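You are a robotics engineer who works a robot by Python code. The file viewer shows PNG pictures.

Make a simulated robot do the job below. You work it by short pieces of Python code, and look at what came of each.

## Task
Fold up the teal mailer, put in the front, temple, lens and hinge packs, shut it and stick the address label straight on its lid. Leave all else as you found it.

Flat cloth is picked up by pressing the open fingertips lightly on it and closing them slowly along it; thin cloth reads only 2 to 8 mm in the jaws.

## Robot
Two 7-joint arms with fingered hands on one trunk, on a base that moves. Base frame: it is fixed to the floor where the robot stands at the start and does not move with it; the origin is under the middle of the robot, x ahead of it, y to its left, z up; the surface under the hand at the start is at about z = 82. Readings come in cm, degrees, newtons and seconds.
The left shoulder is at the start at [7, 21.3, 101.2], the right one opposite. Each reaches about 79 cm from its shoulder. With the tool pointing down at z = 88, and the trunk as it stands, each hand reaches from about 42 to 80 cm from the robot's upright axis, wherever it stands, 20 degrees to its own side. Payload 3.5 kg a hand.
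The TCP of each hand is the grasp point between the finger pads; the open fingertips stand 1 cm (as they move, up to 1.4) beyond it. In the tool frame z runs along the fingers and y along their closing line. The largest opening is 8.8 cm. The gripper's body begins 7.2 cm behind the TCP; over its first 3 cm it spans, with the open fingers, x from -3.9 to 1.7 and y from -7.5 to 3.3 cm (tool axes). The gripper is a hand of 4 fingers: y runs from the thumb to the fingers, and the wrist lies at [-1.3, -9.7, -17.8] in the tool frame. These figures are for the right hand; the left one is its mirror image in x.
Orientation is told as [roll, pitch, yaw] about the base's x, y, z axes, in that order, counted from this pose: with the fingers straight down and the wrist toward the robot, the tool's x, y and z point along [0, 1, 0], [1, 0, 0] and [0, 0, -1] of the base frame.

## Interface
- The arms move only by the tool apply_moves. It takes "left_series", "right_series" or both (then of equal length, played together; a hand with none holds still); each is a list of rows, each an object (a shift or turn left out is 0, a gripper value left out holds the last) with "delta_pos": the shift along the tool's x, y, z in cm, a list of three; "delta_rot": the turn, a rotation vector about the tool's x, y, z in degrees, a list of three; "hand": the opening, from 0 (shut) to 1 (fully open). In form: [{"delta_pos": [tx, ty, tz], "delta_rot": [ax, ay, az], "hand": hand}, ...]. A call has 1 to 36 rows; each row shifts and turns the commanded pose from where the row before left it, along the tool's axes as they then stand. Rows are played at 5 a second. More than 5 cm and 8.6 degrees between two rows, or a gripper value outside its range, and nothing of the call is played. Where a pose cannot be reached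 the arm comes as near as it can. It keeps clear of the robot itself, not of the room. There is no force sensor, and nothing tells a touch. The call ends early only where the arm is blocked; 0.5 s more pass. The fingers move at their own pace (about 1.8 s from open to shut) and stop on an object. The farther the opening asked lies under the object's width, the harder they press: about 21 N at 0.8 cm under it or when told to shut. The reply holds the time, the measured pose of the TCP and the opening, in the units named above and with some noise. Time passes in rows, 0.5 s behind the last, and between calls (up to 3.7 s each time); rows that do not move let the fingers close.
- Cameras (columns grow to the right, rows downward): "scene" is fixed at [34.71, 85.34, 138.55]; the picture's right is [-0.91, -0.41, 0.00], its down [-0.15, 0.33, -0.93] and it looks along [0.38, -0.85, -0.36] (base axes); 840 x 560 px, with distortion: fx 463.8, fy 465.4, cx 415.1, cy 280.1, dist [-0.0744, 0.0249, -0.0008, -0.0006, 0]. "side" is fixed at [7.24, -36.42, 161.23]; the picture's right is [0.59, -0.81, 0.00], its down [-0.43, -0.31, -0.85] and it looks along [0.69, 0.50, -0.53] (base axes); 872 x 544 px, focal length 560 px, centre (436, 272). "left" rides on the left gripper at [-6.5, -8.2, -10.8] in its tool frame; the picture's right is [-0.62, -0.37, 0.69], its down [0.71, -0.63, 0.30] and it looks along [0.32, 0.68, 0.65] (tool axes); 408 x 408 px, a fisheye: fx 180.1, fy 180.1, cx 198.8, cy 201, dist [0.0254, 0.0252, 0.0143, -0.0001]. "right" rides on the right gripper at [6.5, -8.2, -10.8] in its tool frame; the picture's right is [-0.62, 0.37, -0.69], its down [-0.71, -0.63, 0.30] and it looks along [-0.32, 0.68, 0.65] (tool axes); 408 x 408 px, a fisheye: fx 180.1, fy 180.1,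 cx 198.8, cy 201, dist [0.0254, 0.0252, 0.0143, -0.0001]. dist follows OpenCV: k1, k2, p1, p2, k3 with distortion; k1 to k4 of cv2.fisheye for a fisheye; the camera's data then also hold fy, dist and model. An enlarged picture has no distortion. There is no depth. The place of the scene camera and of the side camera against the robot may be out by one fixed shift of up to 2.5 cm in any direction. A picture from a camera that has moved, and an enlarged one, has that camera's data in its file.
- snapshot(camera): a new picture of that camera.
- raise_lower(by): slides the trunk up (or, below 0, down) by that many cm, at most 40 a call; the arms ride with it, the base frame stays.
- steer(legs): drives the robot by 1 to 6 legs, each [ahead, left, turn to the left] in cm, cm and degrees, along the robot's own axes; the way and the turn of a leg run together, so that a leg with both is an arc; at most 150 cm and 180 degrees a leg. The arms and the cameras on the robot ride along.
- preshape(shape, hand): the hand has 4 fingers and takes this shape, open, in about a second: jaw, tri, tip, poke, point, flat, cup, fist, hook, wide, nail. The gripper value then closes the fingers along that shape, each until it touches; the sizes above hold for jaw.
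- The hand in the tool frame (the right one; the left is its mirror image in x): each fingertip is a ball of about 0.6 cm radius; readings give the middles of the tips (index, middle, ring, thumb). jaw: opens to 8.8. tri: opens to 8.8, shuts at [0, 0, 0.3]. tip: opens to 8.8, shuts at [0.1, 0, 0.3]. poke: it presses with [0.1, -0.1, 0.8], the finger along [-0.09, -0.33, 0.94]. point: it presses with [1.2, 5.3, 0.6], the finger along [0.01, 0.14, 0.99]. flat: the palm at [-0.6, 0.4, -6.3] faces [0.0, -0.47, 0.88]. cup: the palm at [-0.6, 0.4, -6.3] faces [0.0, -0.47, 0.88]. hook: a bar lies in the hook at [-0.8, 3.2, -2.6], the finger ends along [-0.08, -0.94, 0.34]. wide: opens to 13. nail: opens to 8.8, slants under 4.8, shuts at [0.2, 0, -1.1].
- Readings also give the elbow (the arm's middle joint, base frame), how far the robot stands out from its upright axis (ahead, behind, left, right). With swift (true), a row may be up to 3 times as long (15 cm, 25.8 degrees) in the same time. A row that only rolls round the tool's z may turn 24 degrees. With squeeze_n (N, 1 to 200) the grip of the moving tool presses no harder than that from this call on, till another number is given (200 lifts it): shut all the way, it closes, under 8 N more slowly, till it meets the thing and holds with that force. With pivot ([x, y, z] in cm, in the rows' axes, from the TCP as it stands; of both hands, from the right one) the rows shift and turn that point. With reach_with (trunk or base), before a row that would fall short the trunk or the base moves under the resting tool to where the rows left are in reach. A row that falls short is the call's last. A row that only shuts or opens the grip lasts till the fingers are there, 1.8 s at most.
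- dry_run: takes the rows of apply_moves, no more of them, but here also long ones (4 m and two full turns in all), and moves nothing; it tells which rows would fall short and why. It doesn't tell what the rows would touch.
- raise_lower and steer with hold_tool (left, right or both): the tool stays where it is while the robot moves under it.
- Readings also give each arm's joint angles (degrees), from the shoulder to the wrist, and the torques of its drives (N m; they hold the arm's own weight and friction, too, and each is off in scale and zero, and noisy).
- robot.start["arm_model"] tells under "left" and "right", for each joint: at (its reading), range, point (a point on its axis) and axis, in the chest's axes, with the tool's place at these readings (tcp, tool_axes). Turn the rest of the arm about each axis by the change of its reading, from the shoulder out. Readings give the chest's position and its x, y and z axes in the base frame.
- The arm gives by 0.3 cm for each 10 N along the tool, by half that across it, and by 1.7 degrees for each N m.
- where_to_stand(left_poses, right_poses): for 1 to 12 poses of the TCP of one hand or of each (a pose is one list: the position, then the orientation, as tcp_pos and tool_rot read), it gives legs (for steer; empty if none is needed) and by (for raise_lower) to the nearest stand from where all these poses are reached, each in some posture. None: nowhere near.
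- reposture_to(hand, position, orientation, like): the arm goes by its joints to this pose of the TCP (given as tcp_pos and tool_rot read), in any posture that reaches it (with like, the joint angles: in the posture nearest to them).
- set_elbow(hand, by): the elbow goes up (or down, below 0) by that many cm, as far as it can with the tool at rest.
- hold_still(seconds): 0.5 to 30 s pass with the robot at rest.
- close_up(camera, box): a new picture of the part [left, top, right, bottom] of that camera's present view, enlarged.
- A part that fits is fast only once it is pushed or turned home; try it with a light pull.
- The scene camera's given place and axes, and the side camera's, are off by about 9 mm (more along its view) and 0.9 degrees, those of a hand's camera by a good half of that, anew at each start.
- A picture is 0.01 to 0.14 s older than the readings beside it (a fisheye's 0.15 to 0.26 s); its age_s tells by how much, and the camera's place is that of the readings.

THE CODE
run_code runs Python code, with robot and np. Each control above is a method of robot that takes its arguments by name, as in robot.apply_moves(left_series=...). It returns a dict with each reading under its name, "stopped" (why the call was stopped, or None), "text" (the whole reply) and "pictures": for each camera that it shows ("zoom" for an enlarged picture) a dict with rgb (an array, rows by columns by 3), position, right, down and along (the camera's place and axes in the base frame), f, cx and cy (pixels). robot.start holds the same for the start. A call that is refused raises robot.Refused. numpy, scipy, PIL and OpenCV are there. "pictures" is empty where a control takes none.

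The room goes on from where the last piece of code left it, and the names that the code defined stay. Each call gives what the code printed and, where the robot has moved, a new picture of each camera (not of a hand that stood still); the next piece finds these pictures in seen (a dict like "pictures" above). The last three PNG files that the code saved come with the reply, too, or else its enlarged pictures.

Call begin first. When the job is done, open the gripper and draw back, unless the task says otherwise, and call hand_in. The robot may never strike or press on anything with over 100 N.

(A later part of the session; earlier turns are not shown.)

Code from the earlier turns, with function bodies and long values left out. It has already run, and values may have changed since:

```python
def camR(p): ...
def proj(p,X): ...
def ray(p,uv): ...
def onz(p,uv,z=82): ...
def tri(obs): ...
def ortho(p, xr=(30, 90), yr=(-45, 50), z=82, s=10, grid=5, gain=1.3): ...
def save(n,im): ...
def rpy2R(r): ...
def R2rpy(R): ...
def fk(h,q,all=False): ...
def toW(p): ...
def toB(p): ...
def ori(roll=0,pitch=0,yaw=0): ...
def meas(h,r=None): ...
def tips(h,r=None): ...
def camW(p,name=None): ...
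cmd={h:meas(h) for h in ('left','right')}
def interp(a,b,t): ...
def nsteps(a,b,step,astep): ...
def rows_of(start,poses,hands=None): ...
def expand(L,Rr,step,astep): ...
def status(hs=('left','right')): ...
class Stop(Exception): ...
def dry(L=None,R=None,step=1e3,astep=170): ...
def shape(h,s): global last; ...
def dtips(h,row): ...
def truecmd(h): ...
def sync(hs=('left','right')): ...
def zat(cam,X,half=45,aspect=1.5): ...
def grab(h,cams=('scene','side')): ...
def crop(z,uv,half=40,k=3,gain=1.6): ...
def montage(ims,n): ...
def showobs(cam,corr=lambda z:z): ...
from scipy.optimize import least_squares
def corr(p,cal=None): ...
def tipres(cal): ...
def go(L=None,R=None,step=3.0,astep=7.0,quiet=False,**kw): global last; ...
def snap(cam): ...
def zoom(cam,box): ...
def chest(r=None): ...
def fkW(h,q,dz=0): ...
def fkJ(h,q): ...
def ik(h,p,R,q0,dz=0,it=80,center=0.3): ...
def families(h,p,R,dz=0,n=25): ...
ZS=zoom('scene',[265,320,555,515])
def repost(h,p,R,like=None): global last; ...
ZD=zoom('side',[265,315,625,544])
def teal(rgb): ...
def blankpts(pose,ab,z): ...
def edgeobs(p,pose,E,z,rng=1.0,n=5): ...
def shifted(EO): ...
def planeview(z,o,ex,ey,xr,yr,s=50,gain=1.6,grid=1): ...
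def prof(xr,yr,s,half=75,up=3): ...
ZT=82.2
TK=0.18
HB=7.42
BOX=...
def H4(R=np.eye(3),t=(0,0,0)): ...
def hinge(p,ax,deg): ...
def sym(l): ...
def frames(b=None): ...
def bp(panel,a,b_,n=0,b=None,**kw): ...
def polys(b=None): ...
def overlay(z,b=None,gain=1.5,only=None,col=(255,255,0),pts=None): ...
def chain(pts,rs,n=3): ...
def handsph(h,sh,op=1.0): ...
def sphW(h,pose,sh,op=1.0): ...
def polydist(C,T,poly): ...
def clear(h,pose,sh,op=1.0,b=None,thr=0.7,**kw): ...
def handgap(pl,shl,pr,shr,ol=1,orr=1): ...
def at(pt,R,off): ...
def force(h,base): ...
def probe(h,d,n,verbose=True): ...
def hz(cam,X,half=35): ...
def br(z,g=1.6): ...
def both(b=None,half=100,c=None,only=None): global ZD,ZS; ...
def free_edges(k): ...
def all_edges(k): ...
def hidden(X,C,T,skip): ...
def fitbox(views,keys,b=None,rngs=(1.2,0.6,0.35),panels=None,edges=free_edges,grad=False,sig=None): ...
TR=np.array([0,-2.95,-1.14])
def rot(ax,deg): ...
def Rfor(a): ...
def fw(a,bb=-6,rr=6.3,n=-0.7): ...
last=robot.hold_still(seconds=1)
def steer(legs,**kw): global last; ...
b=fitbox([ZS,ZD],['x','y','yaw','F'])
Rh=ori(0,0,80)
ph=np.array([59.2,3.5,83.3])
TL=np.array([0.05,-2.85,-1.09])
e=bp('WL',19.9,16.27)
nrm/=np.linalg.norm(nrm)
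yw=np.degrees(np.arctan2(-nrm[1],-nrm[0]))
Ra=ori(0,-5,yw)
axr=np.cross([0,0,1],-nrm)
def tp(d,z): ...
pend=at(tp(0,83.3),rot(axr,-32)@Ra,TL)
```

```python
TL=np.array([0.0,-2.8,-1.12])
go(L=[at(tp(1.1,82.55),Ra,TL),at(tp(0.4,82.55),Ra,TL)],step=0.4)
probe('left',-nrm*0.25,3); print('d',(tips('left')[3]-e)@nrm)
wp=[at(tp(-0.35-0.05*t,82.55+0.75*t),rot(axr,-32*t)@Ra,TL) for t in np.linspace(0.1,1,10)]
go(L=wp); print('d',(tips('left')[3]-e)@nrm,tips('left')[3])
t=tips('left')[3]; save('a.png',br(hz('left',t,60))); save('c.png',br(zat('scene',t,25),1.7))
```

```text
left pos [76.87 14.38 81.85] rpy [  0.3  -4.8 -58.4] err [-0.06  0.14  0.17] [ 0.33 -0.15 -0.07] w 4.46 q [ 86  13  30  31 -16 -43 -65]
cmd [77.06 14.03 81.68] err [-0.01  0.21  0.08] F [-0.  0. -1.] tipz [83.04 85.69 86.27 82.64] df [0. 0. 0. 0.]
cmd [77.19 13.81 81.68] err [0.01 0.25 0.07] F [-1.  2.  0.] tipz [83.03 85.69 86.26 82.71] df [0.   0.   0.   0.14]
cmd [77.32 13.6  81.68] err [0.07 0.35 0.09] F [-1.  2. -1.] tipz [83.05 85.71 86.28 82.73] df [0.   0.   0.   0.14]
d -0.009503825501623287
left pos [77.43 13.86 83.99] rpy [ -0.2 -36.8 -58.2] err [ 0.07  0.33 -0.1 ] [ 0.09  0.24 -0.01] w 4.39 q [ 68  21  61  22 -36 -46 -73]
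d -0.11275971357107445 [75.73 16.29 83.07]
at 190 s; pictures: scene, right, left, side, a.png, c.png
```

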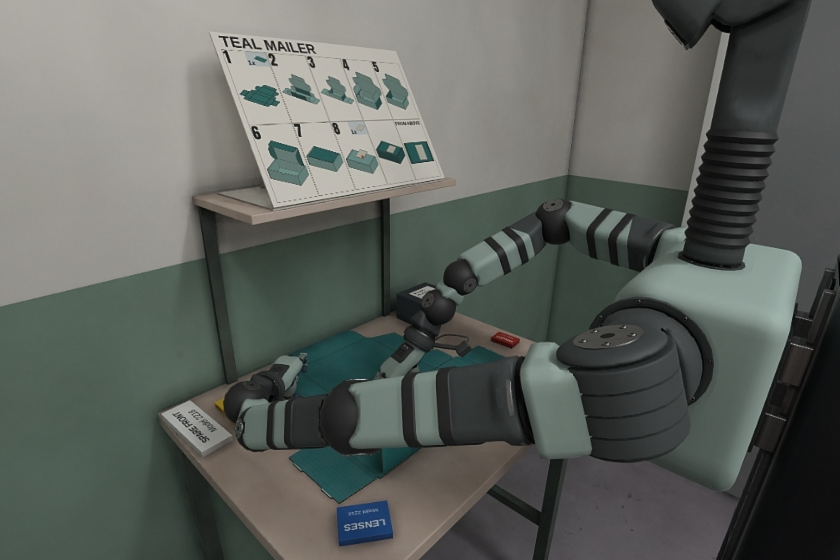

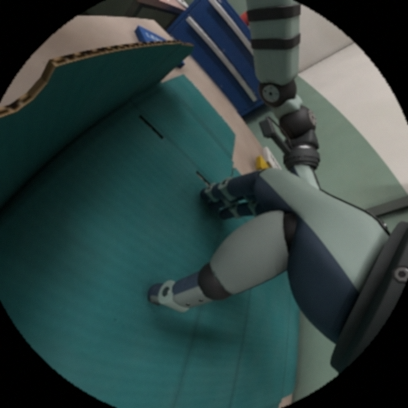

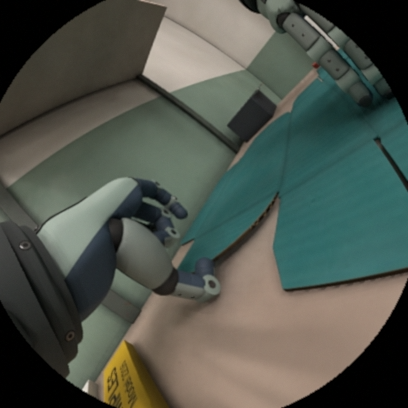

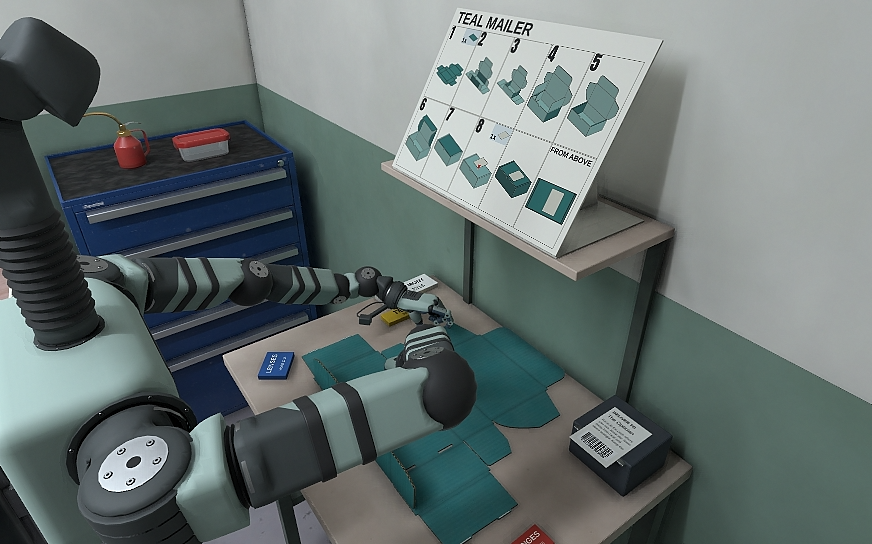

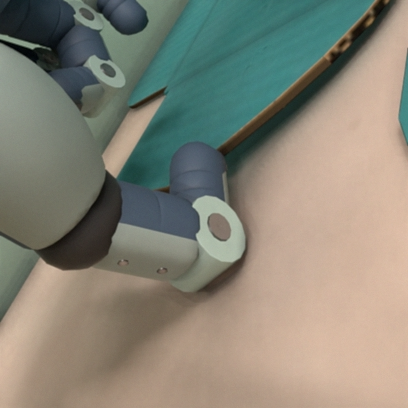

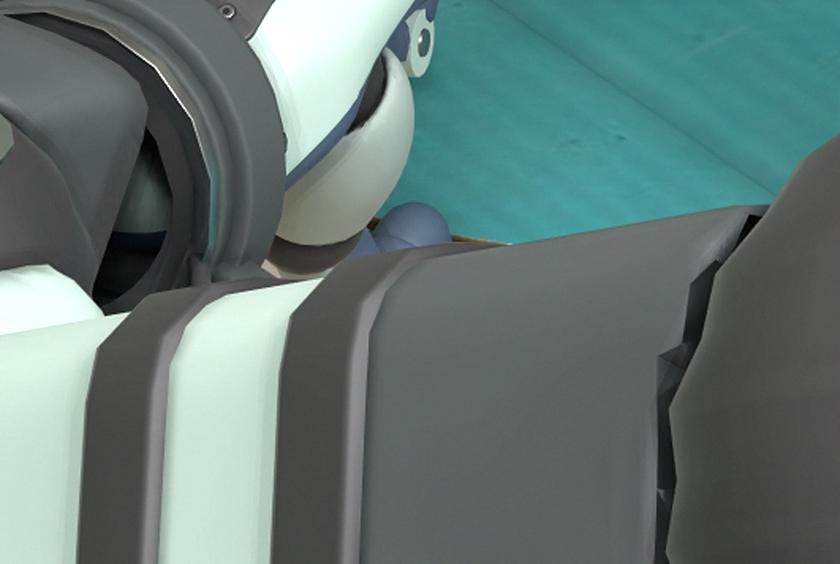

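```python
both(half=105); zl=hz('left',t+[-2,-2,0],110)
b=fitbox([ZS,ZD],['x','y','yaw'],rngs=(1.8,1,0.5)); b=fitbox([ZS,ZD,zl],['x','y','yaw','WL','B','Ld'],b=b)
save('a.png',overlay(ZS,b)); save('c.png',overlay(zl,b)); print(tips('left')[3],bp('WL',19.9,16.27,b=b))
```

```text
{'x': 55.87, 'y': 0.06, 'yaw': -1.43} inliers {'T': [22, 22], 'EFL': [20, 21], 'SL': [6, 15], 'IL': [32, 47], 'EBR': [19, 19], 'SR': [5, 5], 'IR': [17, 17], 'WR': [35, 35], 'F': [5, 5], 'EBL': [6, 6], 'WL': [3, 9], 'EFR': [15, 15]}
{'x': 55.85, 'y': 0.02, 'yaw': -1.42, 'WL': 5.17, 'B': -0.21, 'Ld': 0.4} inliers {'T': [21, 21], 'EFL': [20, 21], 'SL': [6, 15], 'IL': [24, 38], 'EBR': [19, 19], 'SR': [5, 5], 'IR': [18, 18], 'WR': [32, 34], 'F': [5, 5], 'EBL': [14, 17], 'WL': [13, 18], 'EFR': [15, 15]}
[75.73 16.29 83.07] [76.15 15.78 82.79]
at 194 s; pictures: b.png, a.png, c.png
```

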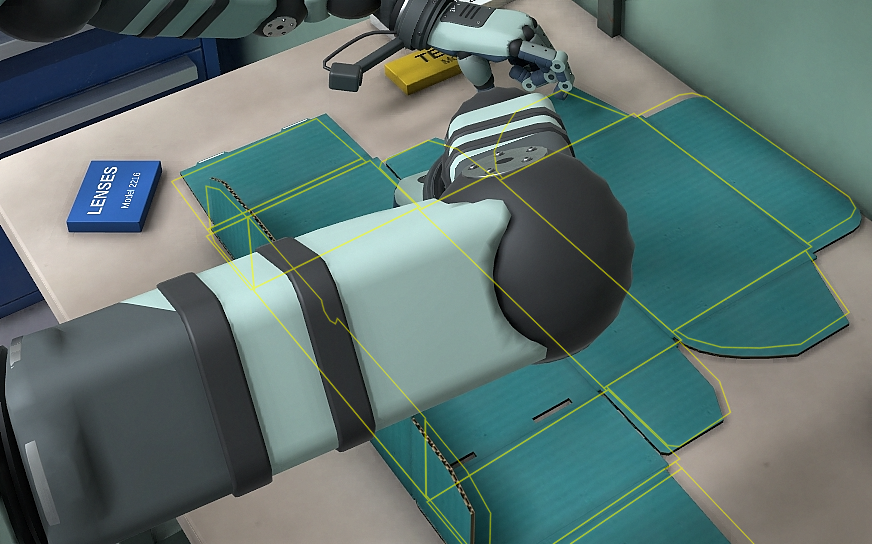

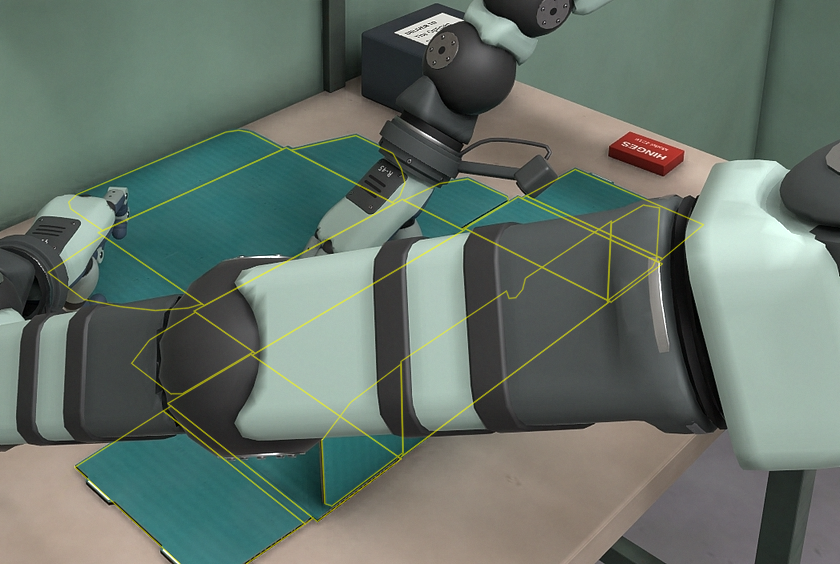

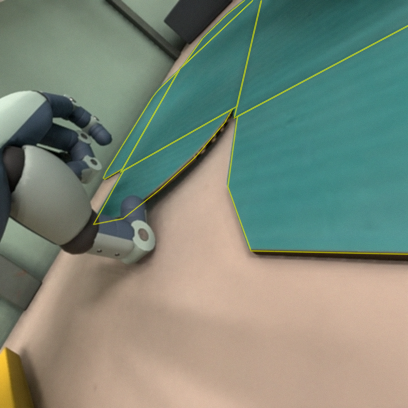

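```python
BOX.update(b); Rb=cmd['left'][1]; c0=cmd['left'][0]+Rb@TL
wp=[at(c0+np.array([0,0,2.0*s])-nrm*(0.25*s+0.25*s*s),Rb,TL) for s in np.linspace(0.2,1,5)]
go(L=wp); t=tips('left')[3]; print(t)
both(half=105); zl=hz('left',t+[-2,-2,0],110)
b=fitbox([ZS,ZD],['x','y','yaw'],rngs=(1.8,1,0.5),panels=['F','IL','IR','EFL','EFR','SL','SR']); b=fitbox([ZS,ZD,zl],['x','y','yaw','WL','B','Ld'],b=dict(b,WL=15,B=3))
save('a.png',overlay(ZS,b)); save('c.png',overlay(zl,b)); print(tips('left')[3],bp('WL',19.9,16.27,b=b))
```

```text
left pos [77.57 13.14 86.12] rpy [ -0.  -37.1 -58.3] err [-0.06  0.03  0.03] [-0.09 -0.05  0.01] w 4.39 q [ 74  23  53  30 -40 -40 -68]
[75.94 15.58 85.42]
{'x': 55.89, 'y': -0.06, 'yaw': -1.55} inliers {'IL': [37, 53], 'IR': [13, 13], 'EFL': [22, 23], 'SL': [14, 15], 'F': [4, 4], 'EFR': [15, 15], 'SR': [5, 5]}
{'x': 55.86, 'y': 0.02, 'yaw': -1.41, 'WL': 0.03, 'B': -0.44, 'Ld': 0.55} inliers {'T': [21, 21], 'EFL': [22, 23], 'SL': [6, 15], 'IL': [27, 45], 'EBR': [17, 17], 'IR': [13, 13], 'WR': [31, 35], 'F': [4, 4], 'EBL': [8, 16], 'WL': [19, 19], 'EFR': [15, 15], 'SR': [4, 4]}
[75.94 15.58 85.42] [76.16 15.79 82.25]
at 200 s; pictures: scene, left, side, b.png, a.png, c.png
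```

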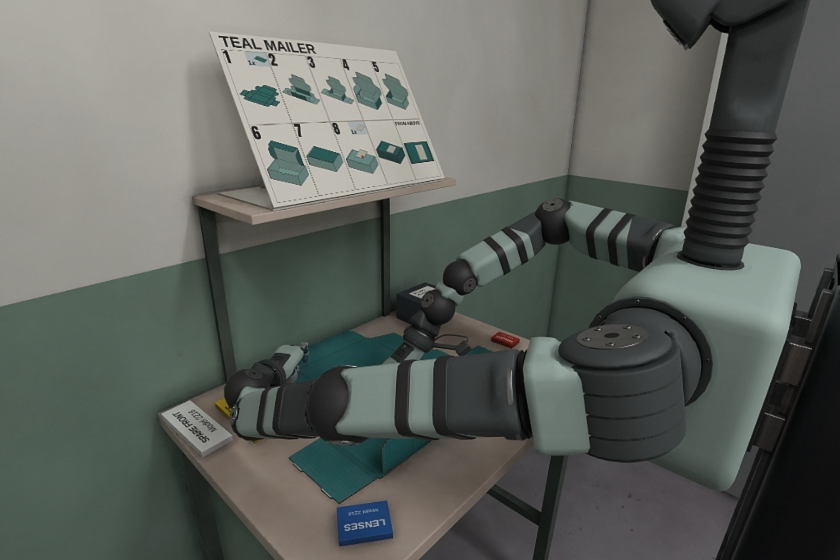

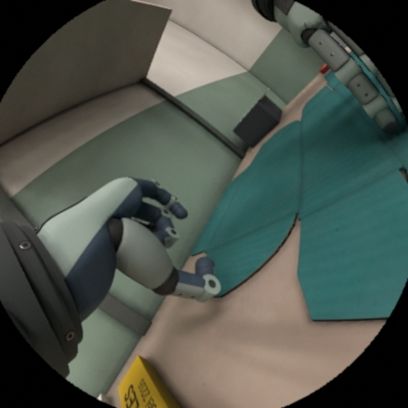

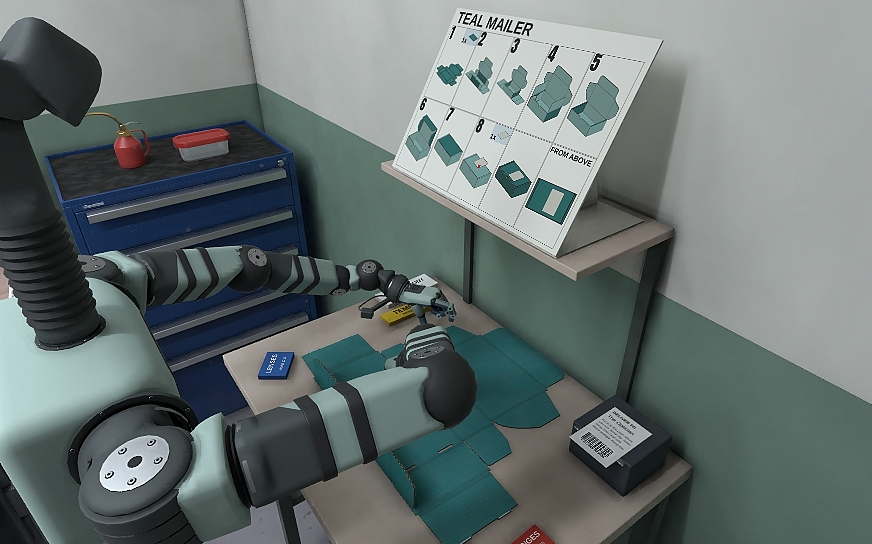

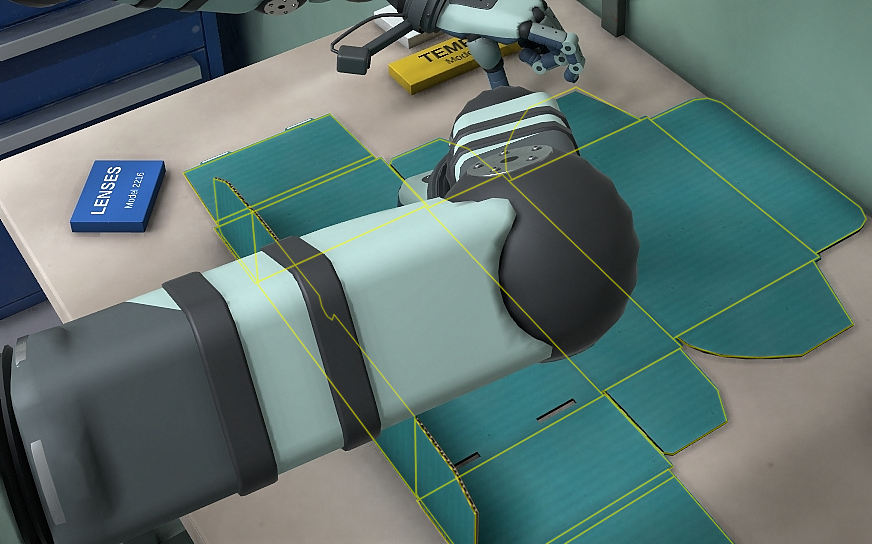

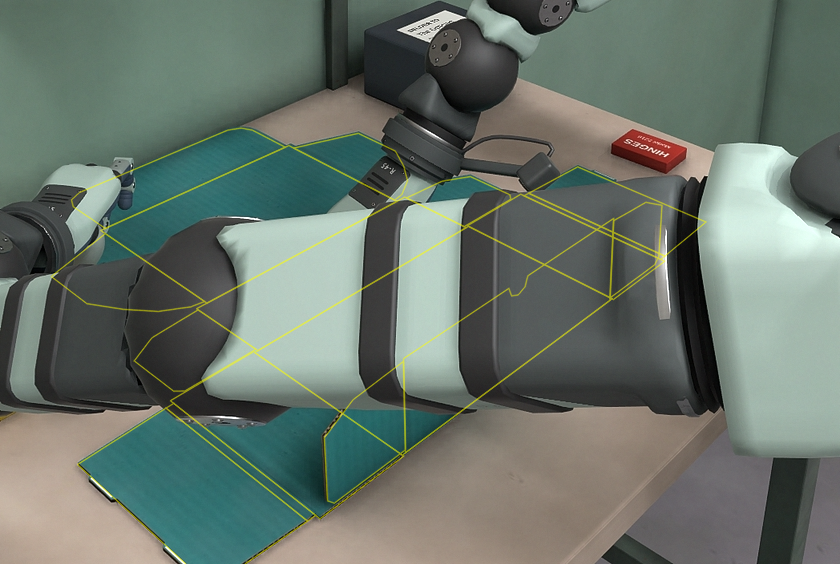

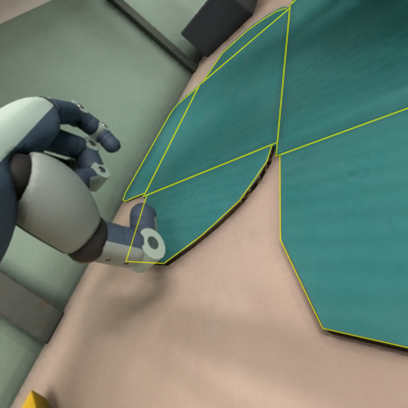

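```python
BOX.update(b); BOX.update(WL=0,B=0,Ld=0)
go(R=[(cmd['right'][0]+[0,0,1.5],None),(cmd['right'][0]+[0,0,12],None)],L=[(cmd['left'][0]+nrm*5+[0,0,3],None)])
g=bp('F',-HB-4.8,0.8); 
for pt in (0,10,20):
    Rg=ori(0,pt,BOX['yaw']); print(pt,dry(R=[(g+[0,0,9],Rg),(g,Rg)]).split('\n')[0][:170],clear('right',(g,Rg),'jaw',0.35,thr=0.8))
```

```text
left pos [74.8  17.42 88.93] rpy [ -0.1 -37.1 -58.2] err [-0.2   0.05 -0.16] [-0.13  0.02  0.05] w 4.39 q [ 86  34  39  50 -46 -32 -67]
right pos [59.22  3.58 93.87] rpy [ 0.   0.  79.8] err [ 0.02  0.08 -0.08] [ 0.   0.  -0.2] w 8.79 q [108  18  66  91  33 -18 -86]
0 every row is in reach {}
10 every row is in reach {}
20 every row is in reach {}
at 204 s; pictures: scene, right, left, side
```

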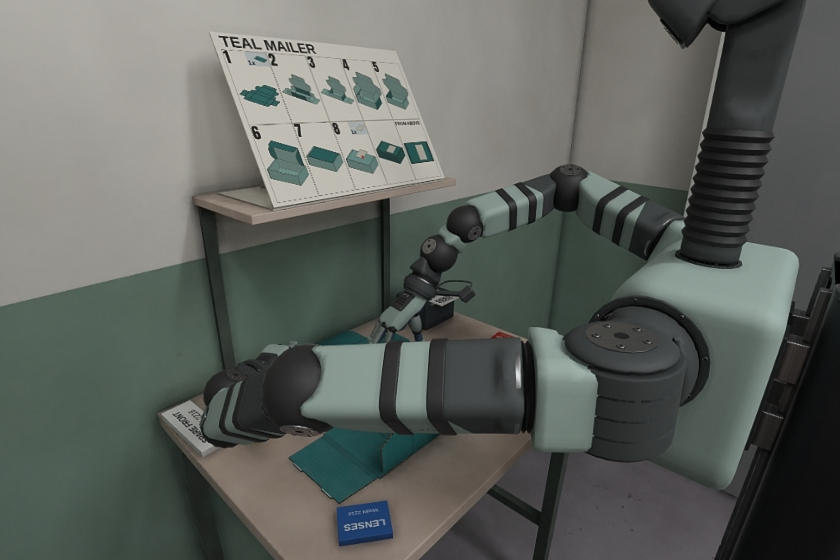

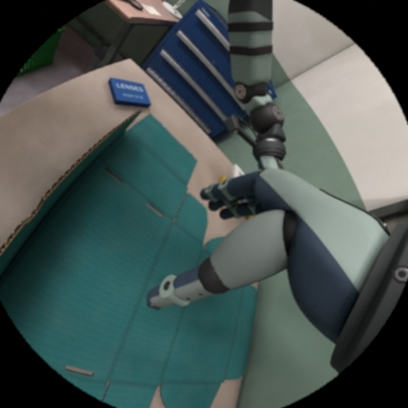

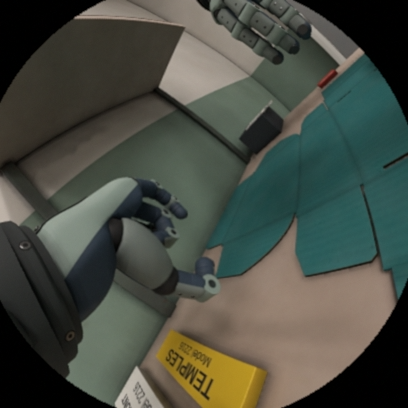

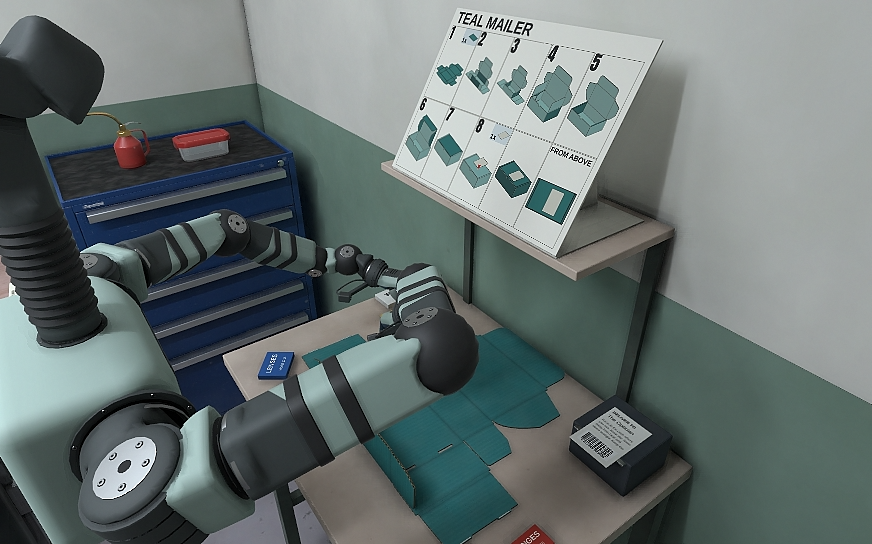

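```python
Rg=ori(0,2,BOX['yaw'])
go(L=[([70,27,98],ori(0,-10,-65))],R=[(g+[4,0,11],ori(0,0,40),0.45),(g+[0,0,8],Rg,0.45)])
go(R=[(g,Rg)],step=2)
go(R=[(None,None,0.0)]); print(last['right_fingertips'])
go(R=[(g+[-0.3,0,6],Rg)],step=1)
both(half=115); zl=snap('left'); save('c.png',br(hz('left',[64,8,84],130)))
```

```text
left pos [69.76 27.25 98.1 ] rpy [ -0.2  -9.9 -64.8] err [-0.24  0.25  0.1 ] [0.01 0.22 0.17] w 4.39 q [120  35  12  64 -32 -50 -65]
right pos [48.72  1.08 95.11] rpy [-0.1  1.9 -1.4] err [0.06 0.08 0.02] [-0.1  -0.1   0.02] w 3.91 q [128  -4  68 124  71   9  37]
right pos [48.89  1.01 86.98] rpy [-0.1  1.9 -1.3] err [ 0.23  0.01 -0.11] [-0.1  -0.1   0.12] w 3.91 q [118 -11  58 120  67  21  41]
right pos [48.84  1.01 87.01] rpy [-0.1  1.9 -1.1] err [ 0.18  0.02 -0.08] [-0.1  -0.1   0.32] w 0.02 q [118 -11  58 121  67  21  41]
[[0.57, 0.23, 0.39], [-1.06, 0.15, 0.22], [-2.44, 0.24, 0.11], [0.01, -0.81, 0.24]]
right pos [48.29  0.96 93.16] rpy [-0.1  1.9 -1.1] err [-0.08 -0.04  0.07] [-0.1  -0.1   0.32] w 0.02 q [127  -6  66 125  69  12  40]
at 212 s; pictures: scene, right, left, side, a.png, b.png, c.png
```

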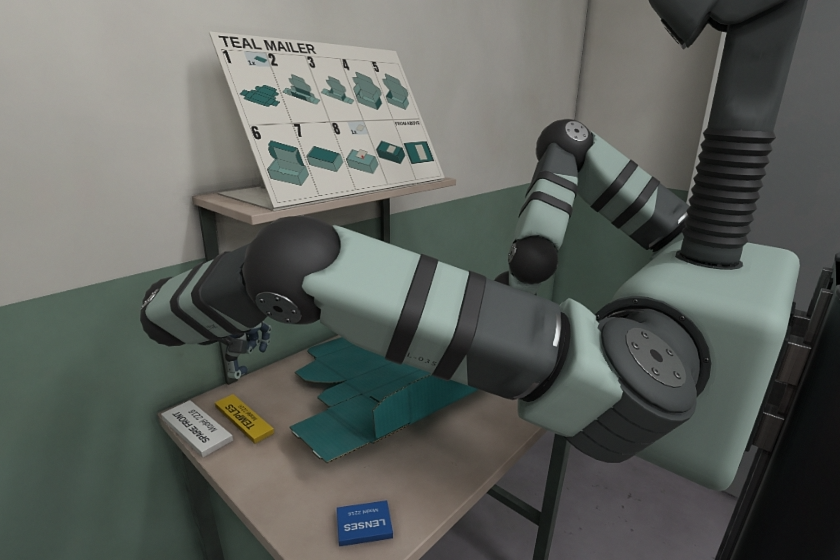

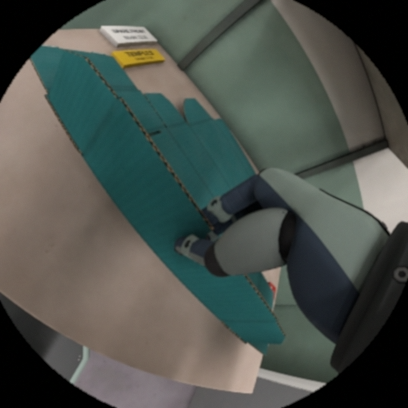

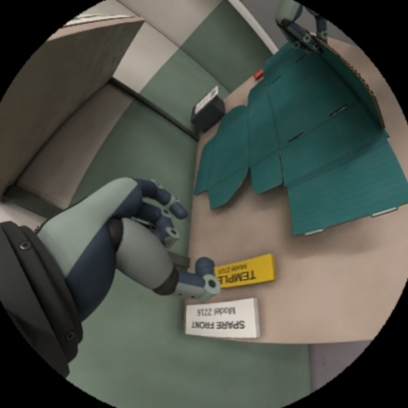

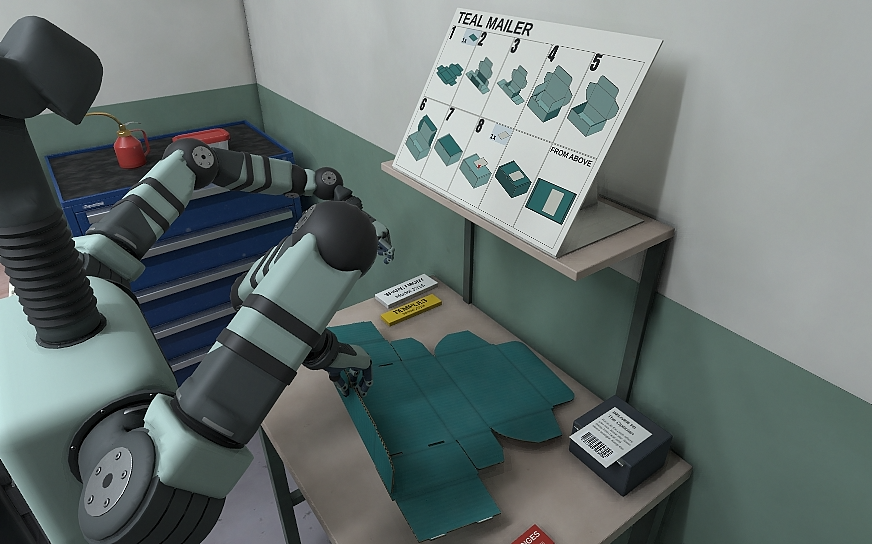

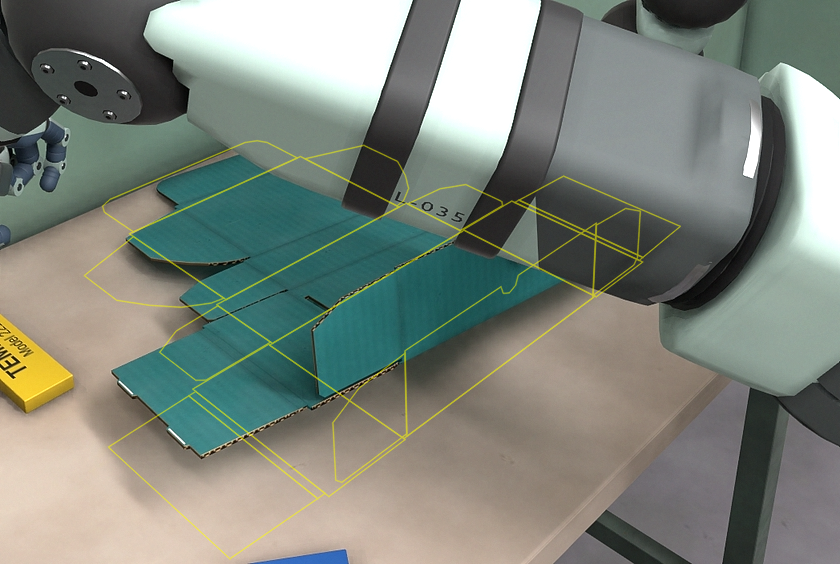

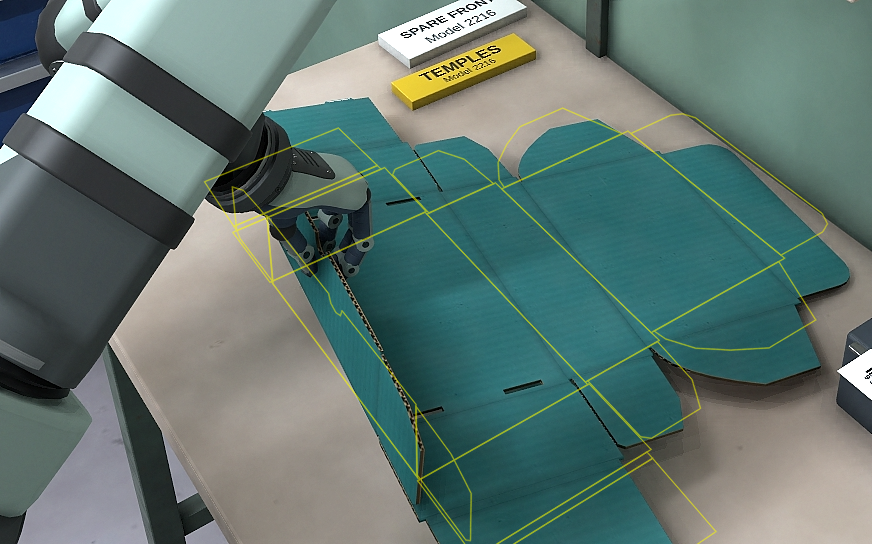

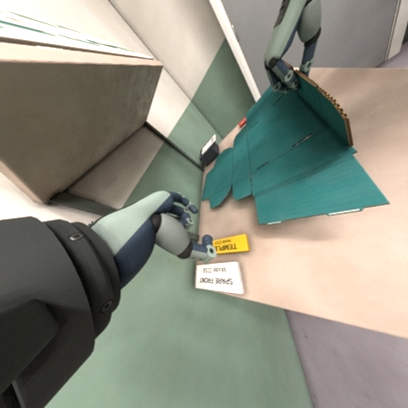

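```python
def fitpts(obs,keys,b=None,sig=40):
    b=dict(b or BOX); b0=dict(b)
    def f(x):
        bb=dict(b); bb.update(zip(keys,x)); T=frames(bb); r=[]
        for z,k,a,c,uv in obs:
            q=corr(z); X=(T[k]@np.array([a,c,0,1.]))[:3]
            r+=list((proj(q,X)-uv)*np.linalg.norm(X-q['position'])/q['f']/0.1)
        return np.r_[r,[(x[i]-b0[k])/sig for i,k in enumerate(keys)]]
    s=least_squares(f,[b[k] for k in keys],loss='soft_l1'); b.update(zip(keys,[float(v) for v in s.x]))
    print({k:round(b[k],2) for k in keys},'res',np.round(f(s.x)[:-len(keys)]*0.1,1))
    return b
obs=[(ZS,'IL',-6.85,26.9,(203,456)),(ZS,'IL',6.85,26.9,(112,371)),(ZS,'WL',26.3,17.05,(126,238)),(ZS,'EBL',12.9,18.45,(179,299)),
(ZD,'IL',6.85,26.9,(368,98)),(ZD,'WL',26.3,17.05,(597,120)),(ZD,'WR',26.3,-17.05,(820,367)),(ZD,'WR',21.2,-17.05,(766,384)),(ZD,'EBR',12.9,-18.45,(683,430)),(ZD,'T',29.25,-10.1,(801,300))]
b=fitpts(obs,['x','y','z','yaw','tx','ty','B','Ld'])
b=fitbox([ZS,ZD],['x','y','z','yaw','tx','ty','B','Ld','F','T','WL','WR','SL','SR'],b=b,rngs=(0.6,0.4))
save('a.png',overlay(ZS,b)); save('b.png',overlay(ZD,b)); print(bp('WL',19.9,16.27,b=b),bp('WL',16.5,13.8,b=b),bp('IL',0,26.9,b=b),bp('EBL',10,18.4,b=b))
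```

```text
{'x': 54.59, 'y': -0.95, 'z': 87.28, 'yaw': -9.43, 'tx': 0.02, 'ty': 9.49, 'B': 1.42, 'Ld': 0.67} res [-0.1  0.  -0.   0.   0.   0.1  0.1 -0.1 -0.  -0.   0.  -0.   0.1  0.   0.   0.1  0.   0.  -0.4 -0.2]
{'x': 54.5, 'y': -0.95, 'z': 87.49, 'yaw': -9.5, 'tx': -0.37, 'ty': 10.52, 'B': 3.18, 'Ld': -0.39, 'F': 85.29, 'T': -0.02, 'WL': 0.26, 'WR': 0.49, 'SL': 0.32, 'SR': -0.08} inliers {'F': [15, 17], 'T': [52, 53], 'EFL': [11, 11], 'EBL': [21, 22], 'SL': [10, 10], 'IL': [36, 44], 'WL': [44, 44], 'EFR': [20, 20], 'EBR': [12, 12], 'SR': [9, 9], 'IR': [8, 8], 'WR': [23, 23]}
[76.57 11.86 84.42] [72.84  9.98 84.88] [58.93 25.59 87.39] [67.24 15.58 85.68]
at 212 s; pictures: a.png, b.png
```

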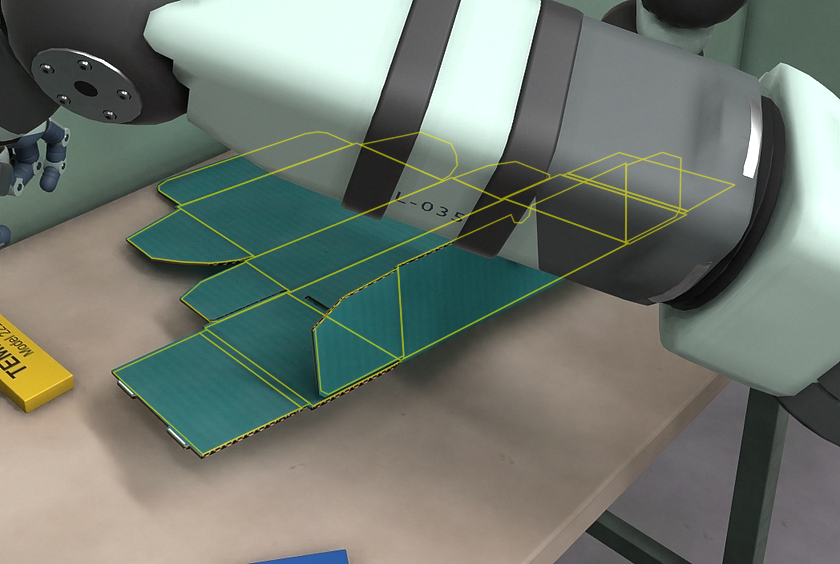

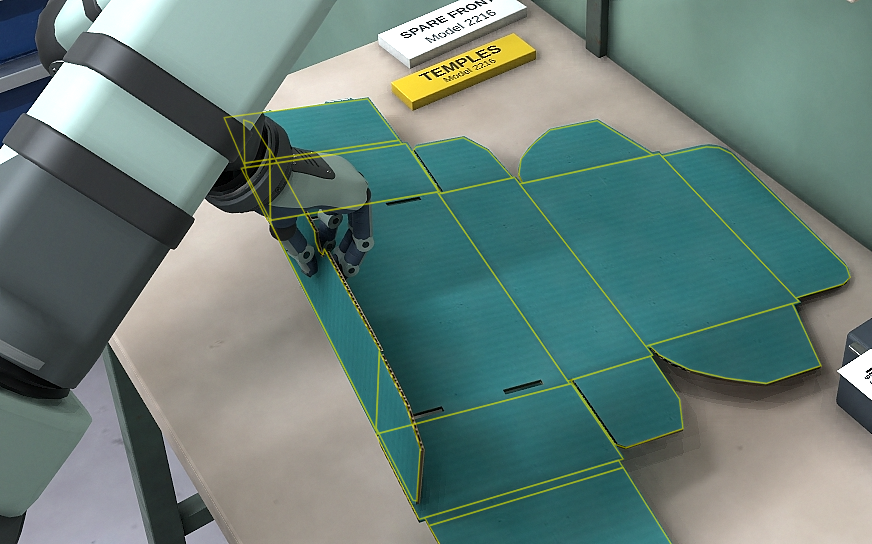

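```python
BOX.update(b)
go(R=[(cmd['right'][0]+[0,0,1.0],rot([0,0,1],9)@cmd['right'][1])],astep=2)
both(half=115)
piv=cmd['right'][0]; v=rot([0,0,1],9)@np.array([BOX['x']-piv[0],BOX['y']-piv[1],0])
b=fitbox([ZS,ZD],['x','y','z','yaw','tx','ty','B'],b=dict(BOX,yaw=-0.5,x=piv[0]+v[0],y=piv[1]+v[1],z=BOX['z']+0.85,ty=BOX['ty']+1.4),rngs=(1.5,0.8,0.4)); BOX.update(b)
save('a.png',overlay(ZS,b)); save('b.png',overlay(ZD,b))
FLAT=dict(BOX,x=55.3,y=0,yaw=0,z=ZT+TK/2,tx=0,ty=0,F=90,B=0,Ld=0,WL=0,WR=0,SL=0,SR=0,T=0)
def minclear(h,pose,sh,op,b,ign=()):
    c=clear(h,pose,sh,op,b=b,thr=5); c={k:v for k,v in c.items() if not any(i in k for i in ign)}
    k=min(c,key=c.get) if c else None
    return (c[k],k) if c else (5,None)
res=[]
for yw in (20,35,50,65,80):
  for x in (53,54,55,56,57):
    for op in (1,0.7):
      pose=(np.array([x,5.5,83.1]),ori(0,0,yw))
      c=minclear('right',pose,'jaw',op,dict(FLAT,B=123),('-base','-table','-SL'))
      res.append((c,yw,x,op))
for r_ in sorted(res,key=lambda r:-r[0][0])[:10]: print(r_)
```

```text
right pos [48.44  1.11 94.17] rpy [-0.1  2.2  7.5] err [0.07 0.12 0.08] [-0.13  0.19 -0.08] w 0.02 q [128  -2  66 127  65  14  29]
{'x': 54.61, 'y': -0.48, 'z': 88.39, 'yaw': -4.92, 'tx': -1.79, 'ty': 11.61, 'B': 3.12} inliers {'F': [14, 15], 'T': [59, 60], 'EFL': [14, 14], 'EBL': [21, 21], 'SL': [10, 12], 'IL': [36, 37], 'WL': [45, 45], 'EFR': [20, 20], 'EBR': [8, 8], 'SR': [9, 9], 'IR': [16, 16], 'WR': [23, 23]}
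((0.2, 'palm-Ld'), 20, 53, 0.7)
((-0.3, 'thumb-F'), 20, 53, 1)
((-0.4, 'wrist-T'), 35, 53, 1)
((-0.4, 'wrist-T'), 35, 53, 0.7)
((-0.6, 'palm-Ld'), 20, 54, 1)
((-0.6, 'palm-Ld'), 20, 54, 0.7)
((-1.1, 'palm-Ld'), 20, 55, 1)
((-1.1, 'palm-Ld'), 20, 55, 0.7)
((-1.3, 'wrist-T'), 35, 54, 1)
((-1.3, 'wrist-T'), 35, 54, 0.7)
at 214 s; pictures: scene, right, side, a.png, b.png
```

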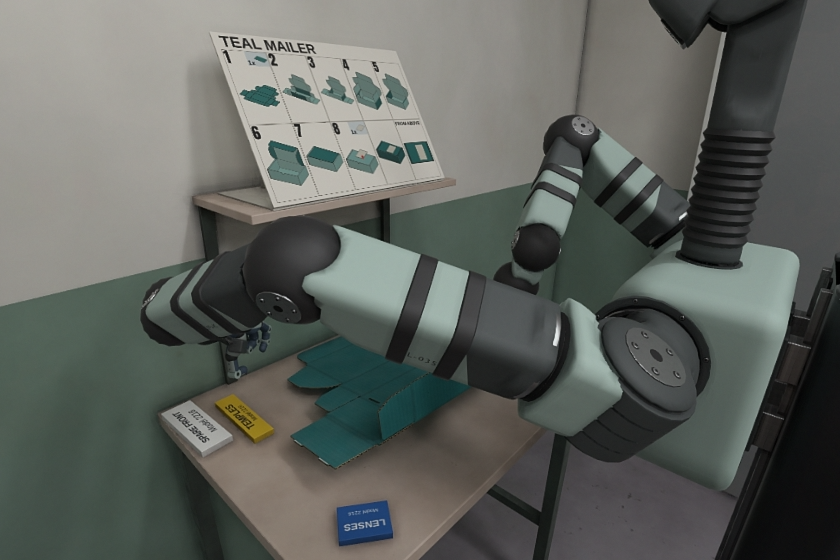

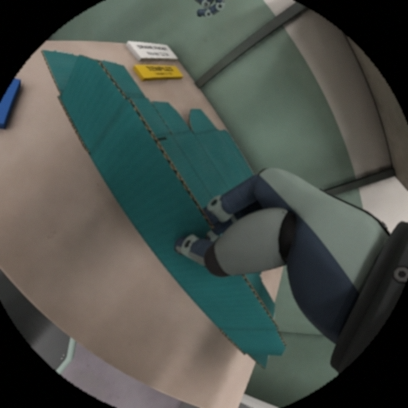

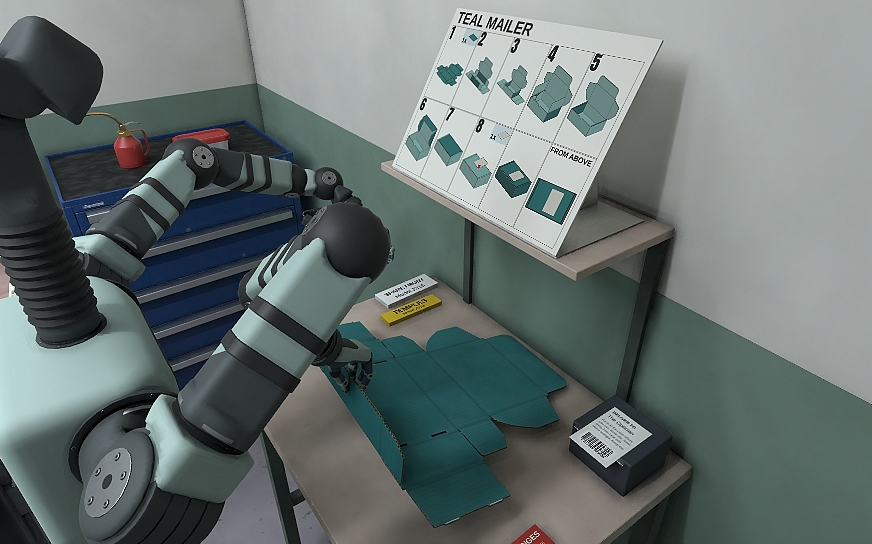

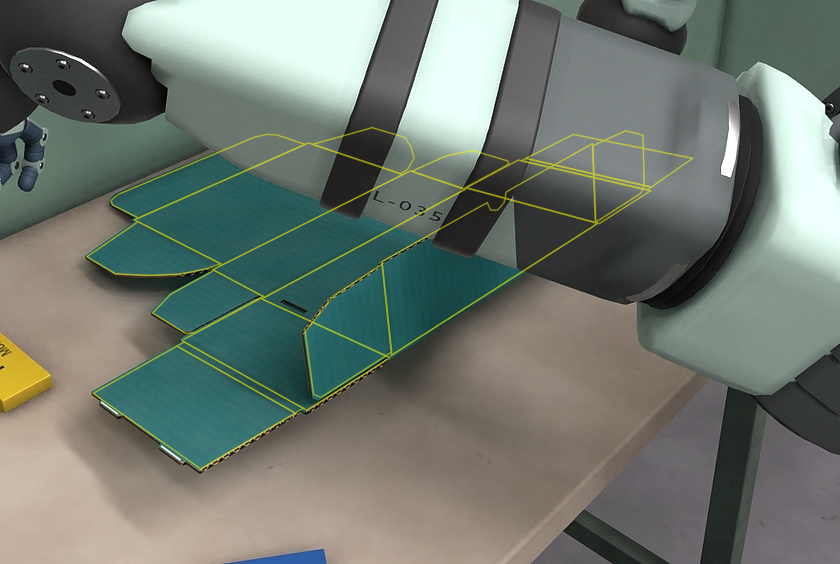

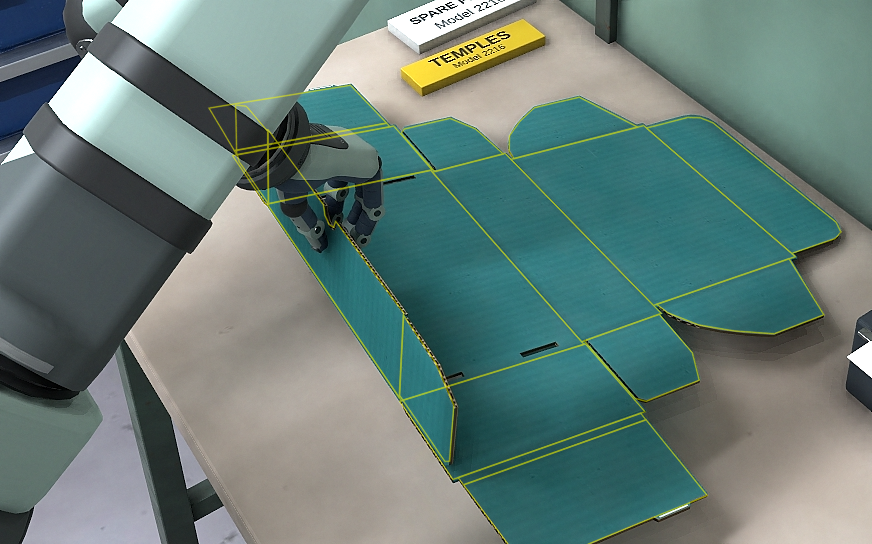

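```python
go(R=[(cmd['right'][0],rot([0,0,1],4.5)@cmd['right'][1])],astep=1.5)
both(half=115)
piv=cmd['right'][0]; v=rot([0,0,1],4)@np.array([BOX['x']-piv[0],BOX['y']-piv[1],0])
b=fitbox([ZS,ZD],['x','y','z','yaw','tx','ty','B'],b=dict(BOX,yaw=BOX['yaw']+4,x=piv[0]+v[0],y=piv[1]+v[1]),rngs=(1.5,0.8,0.4)); BOX.update(b)
save('a.png',overlay(ZS,b)); save('b.png',overlay(ZD,b))
TIP={'point':np.array([1.2,5.3,0.0]),'flat':np.array([-0.8,8.3,-1.0]),'jaw':np.array([-0.9,5,0.3])}
res=[]
for sh in ('point','flat'):
  for yw in (0,20,40,60,80):
    for pt in (0,-10,-20,-30):
      for rl in (-20,0,20):
        for x in (53,55,57):
          pose=at([x,7,82.9],ori(rl,pt,yw),TIP[sh])
          c=clear('right',pose,sh,b=dict(FLAT,B=124),thr=3)
          c2={k:v for k,v in c.items() if not (k.split('-')[0] in('index','fingers') and k.split('-')[1] in('base','table'))}
          c2={k:(v+1 if k.split('-')[1] in('base','table') else v) for k,v in c2.items()}
          k=min(c2,key=c2.get); res.append((round(c2[k],1),k,sh,yw,pt,rl,x))
for x in (53,55,57):
    for r_ in sorted([r for r in res if r[-1]==x],key=lambda r:-r[0])[:5]: print(r_)
```

```text
right pos [48.44  1.06 94.15] rpy [-0.1  2.1 12.1] err [0.08 0.07 0.06] [-0.12  0.08  0.02] w 0.02 q [127   1  66 128  64  16  23]
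{'x': 54.72, 'y': -0.06, 'z': 88.33, 'yaw': -0.65, 'tx': -1.72, 'ty': 11.45, 'B': 3.0} inliers {'F': [17, 17], 'T': [56, 56], 'EFL': [13, 16], 'EBL': [20, 21], 'SL': [11, 11], 'IL': [30, 31], 'WL': [45, 45], 'EFR': [20, 20], 'EBR': [6, 7], 'SR': [9, 9], 'IR': [19, 19], 'WR': [18, 18]}
(-0.2, 'ring-F', 'point', 60, -20, 20, 53)
(-0.4, 'palm-F', 'point', 60, -10, 0, 53)
(-0.5, 'fingers-F', 'flat', 0, 0, -20, 53)
(-0.5, 'fingers-F', 'flat', 0, 0, 0, 53)
(-0.5, 'fingers-F', 'flat', 0, 0, 20, 53)
(0.5, 'thumb-F', 'point', 60, 0, -20, 55)
(-0.2, 'wrist-T', 'point', 40, 0, 0, 55)
(-0.3, 'palm-F', 'point', 20, 0, 20, 55)
(-0.4, 'palm-F', 'point', 40, -10, 0, 55)
(-0.4, 'thumb-F', 'flat', 0, -30, 0, 55)
(0.7, 'palm-Ld', 'point', 20, 0, 0, 57)
(0.3, 'thumb-F', 'point', 0, 0, -20, 57)
(0.3, 'thumb-F', 'point', 0, 0, 0, 57)
(0.3, 'wrist-T', 'point', 20, 0, 20, 57)
(0.2, 'thumb-F', 'point', 20, 0, -20, 57)
at 215 s; pictures: scene, right, side, a.png, b.png
```

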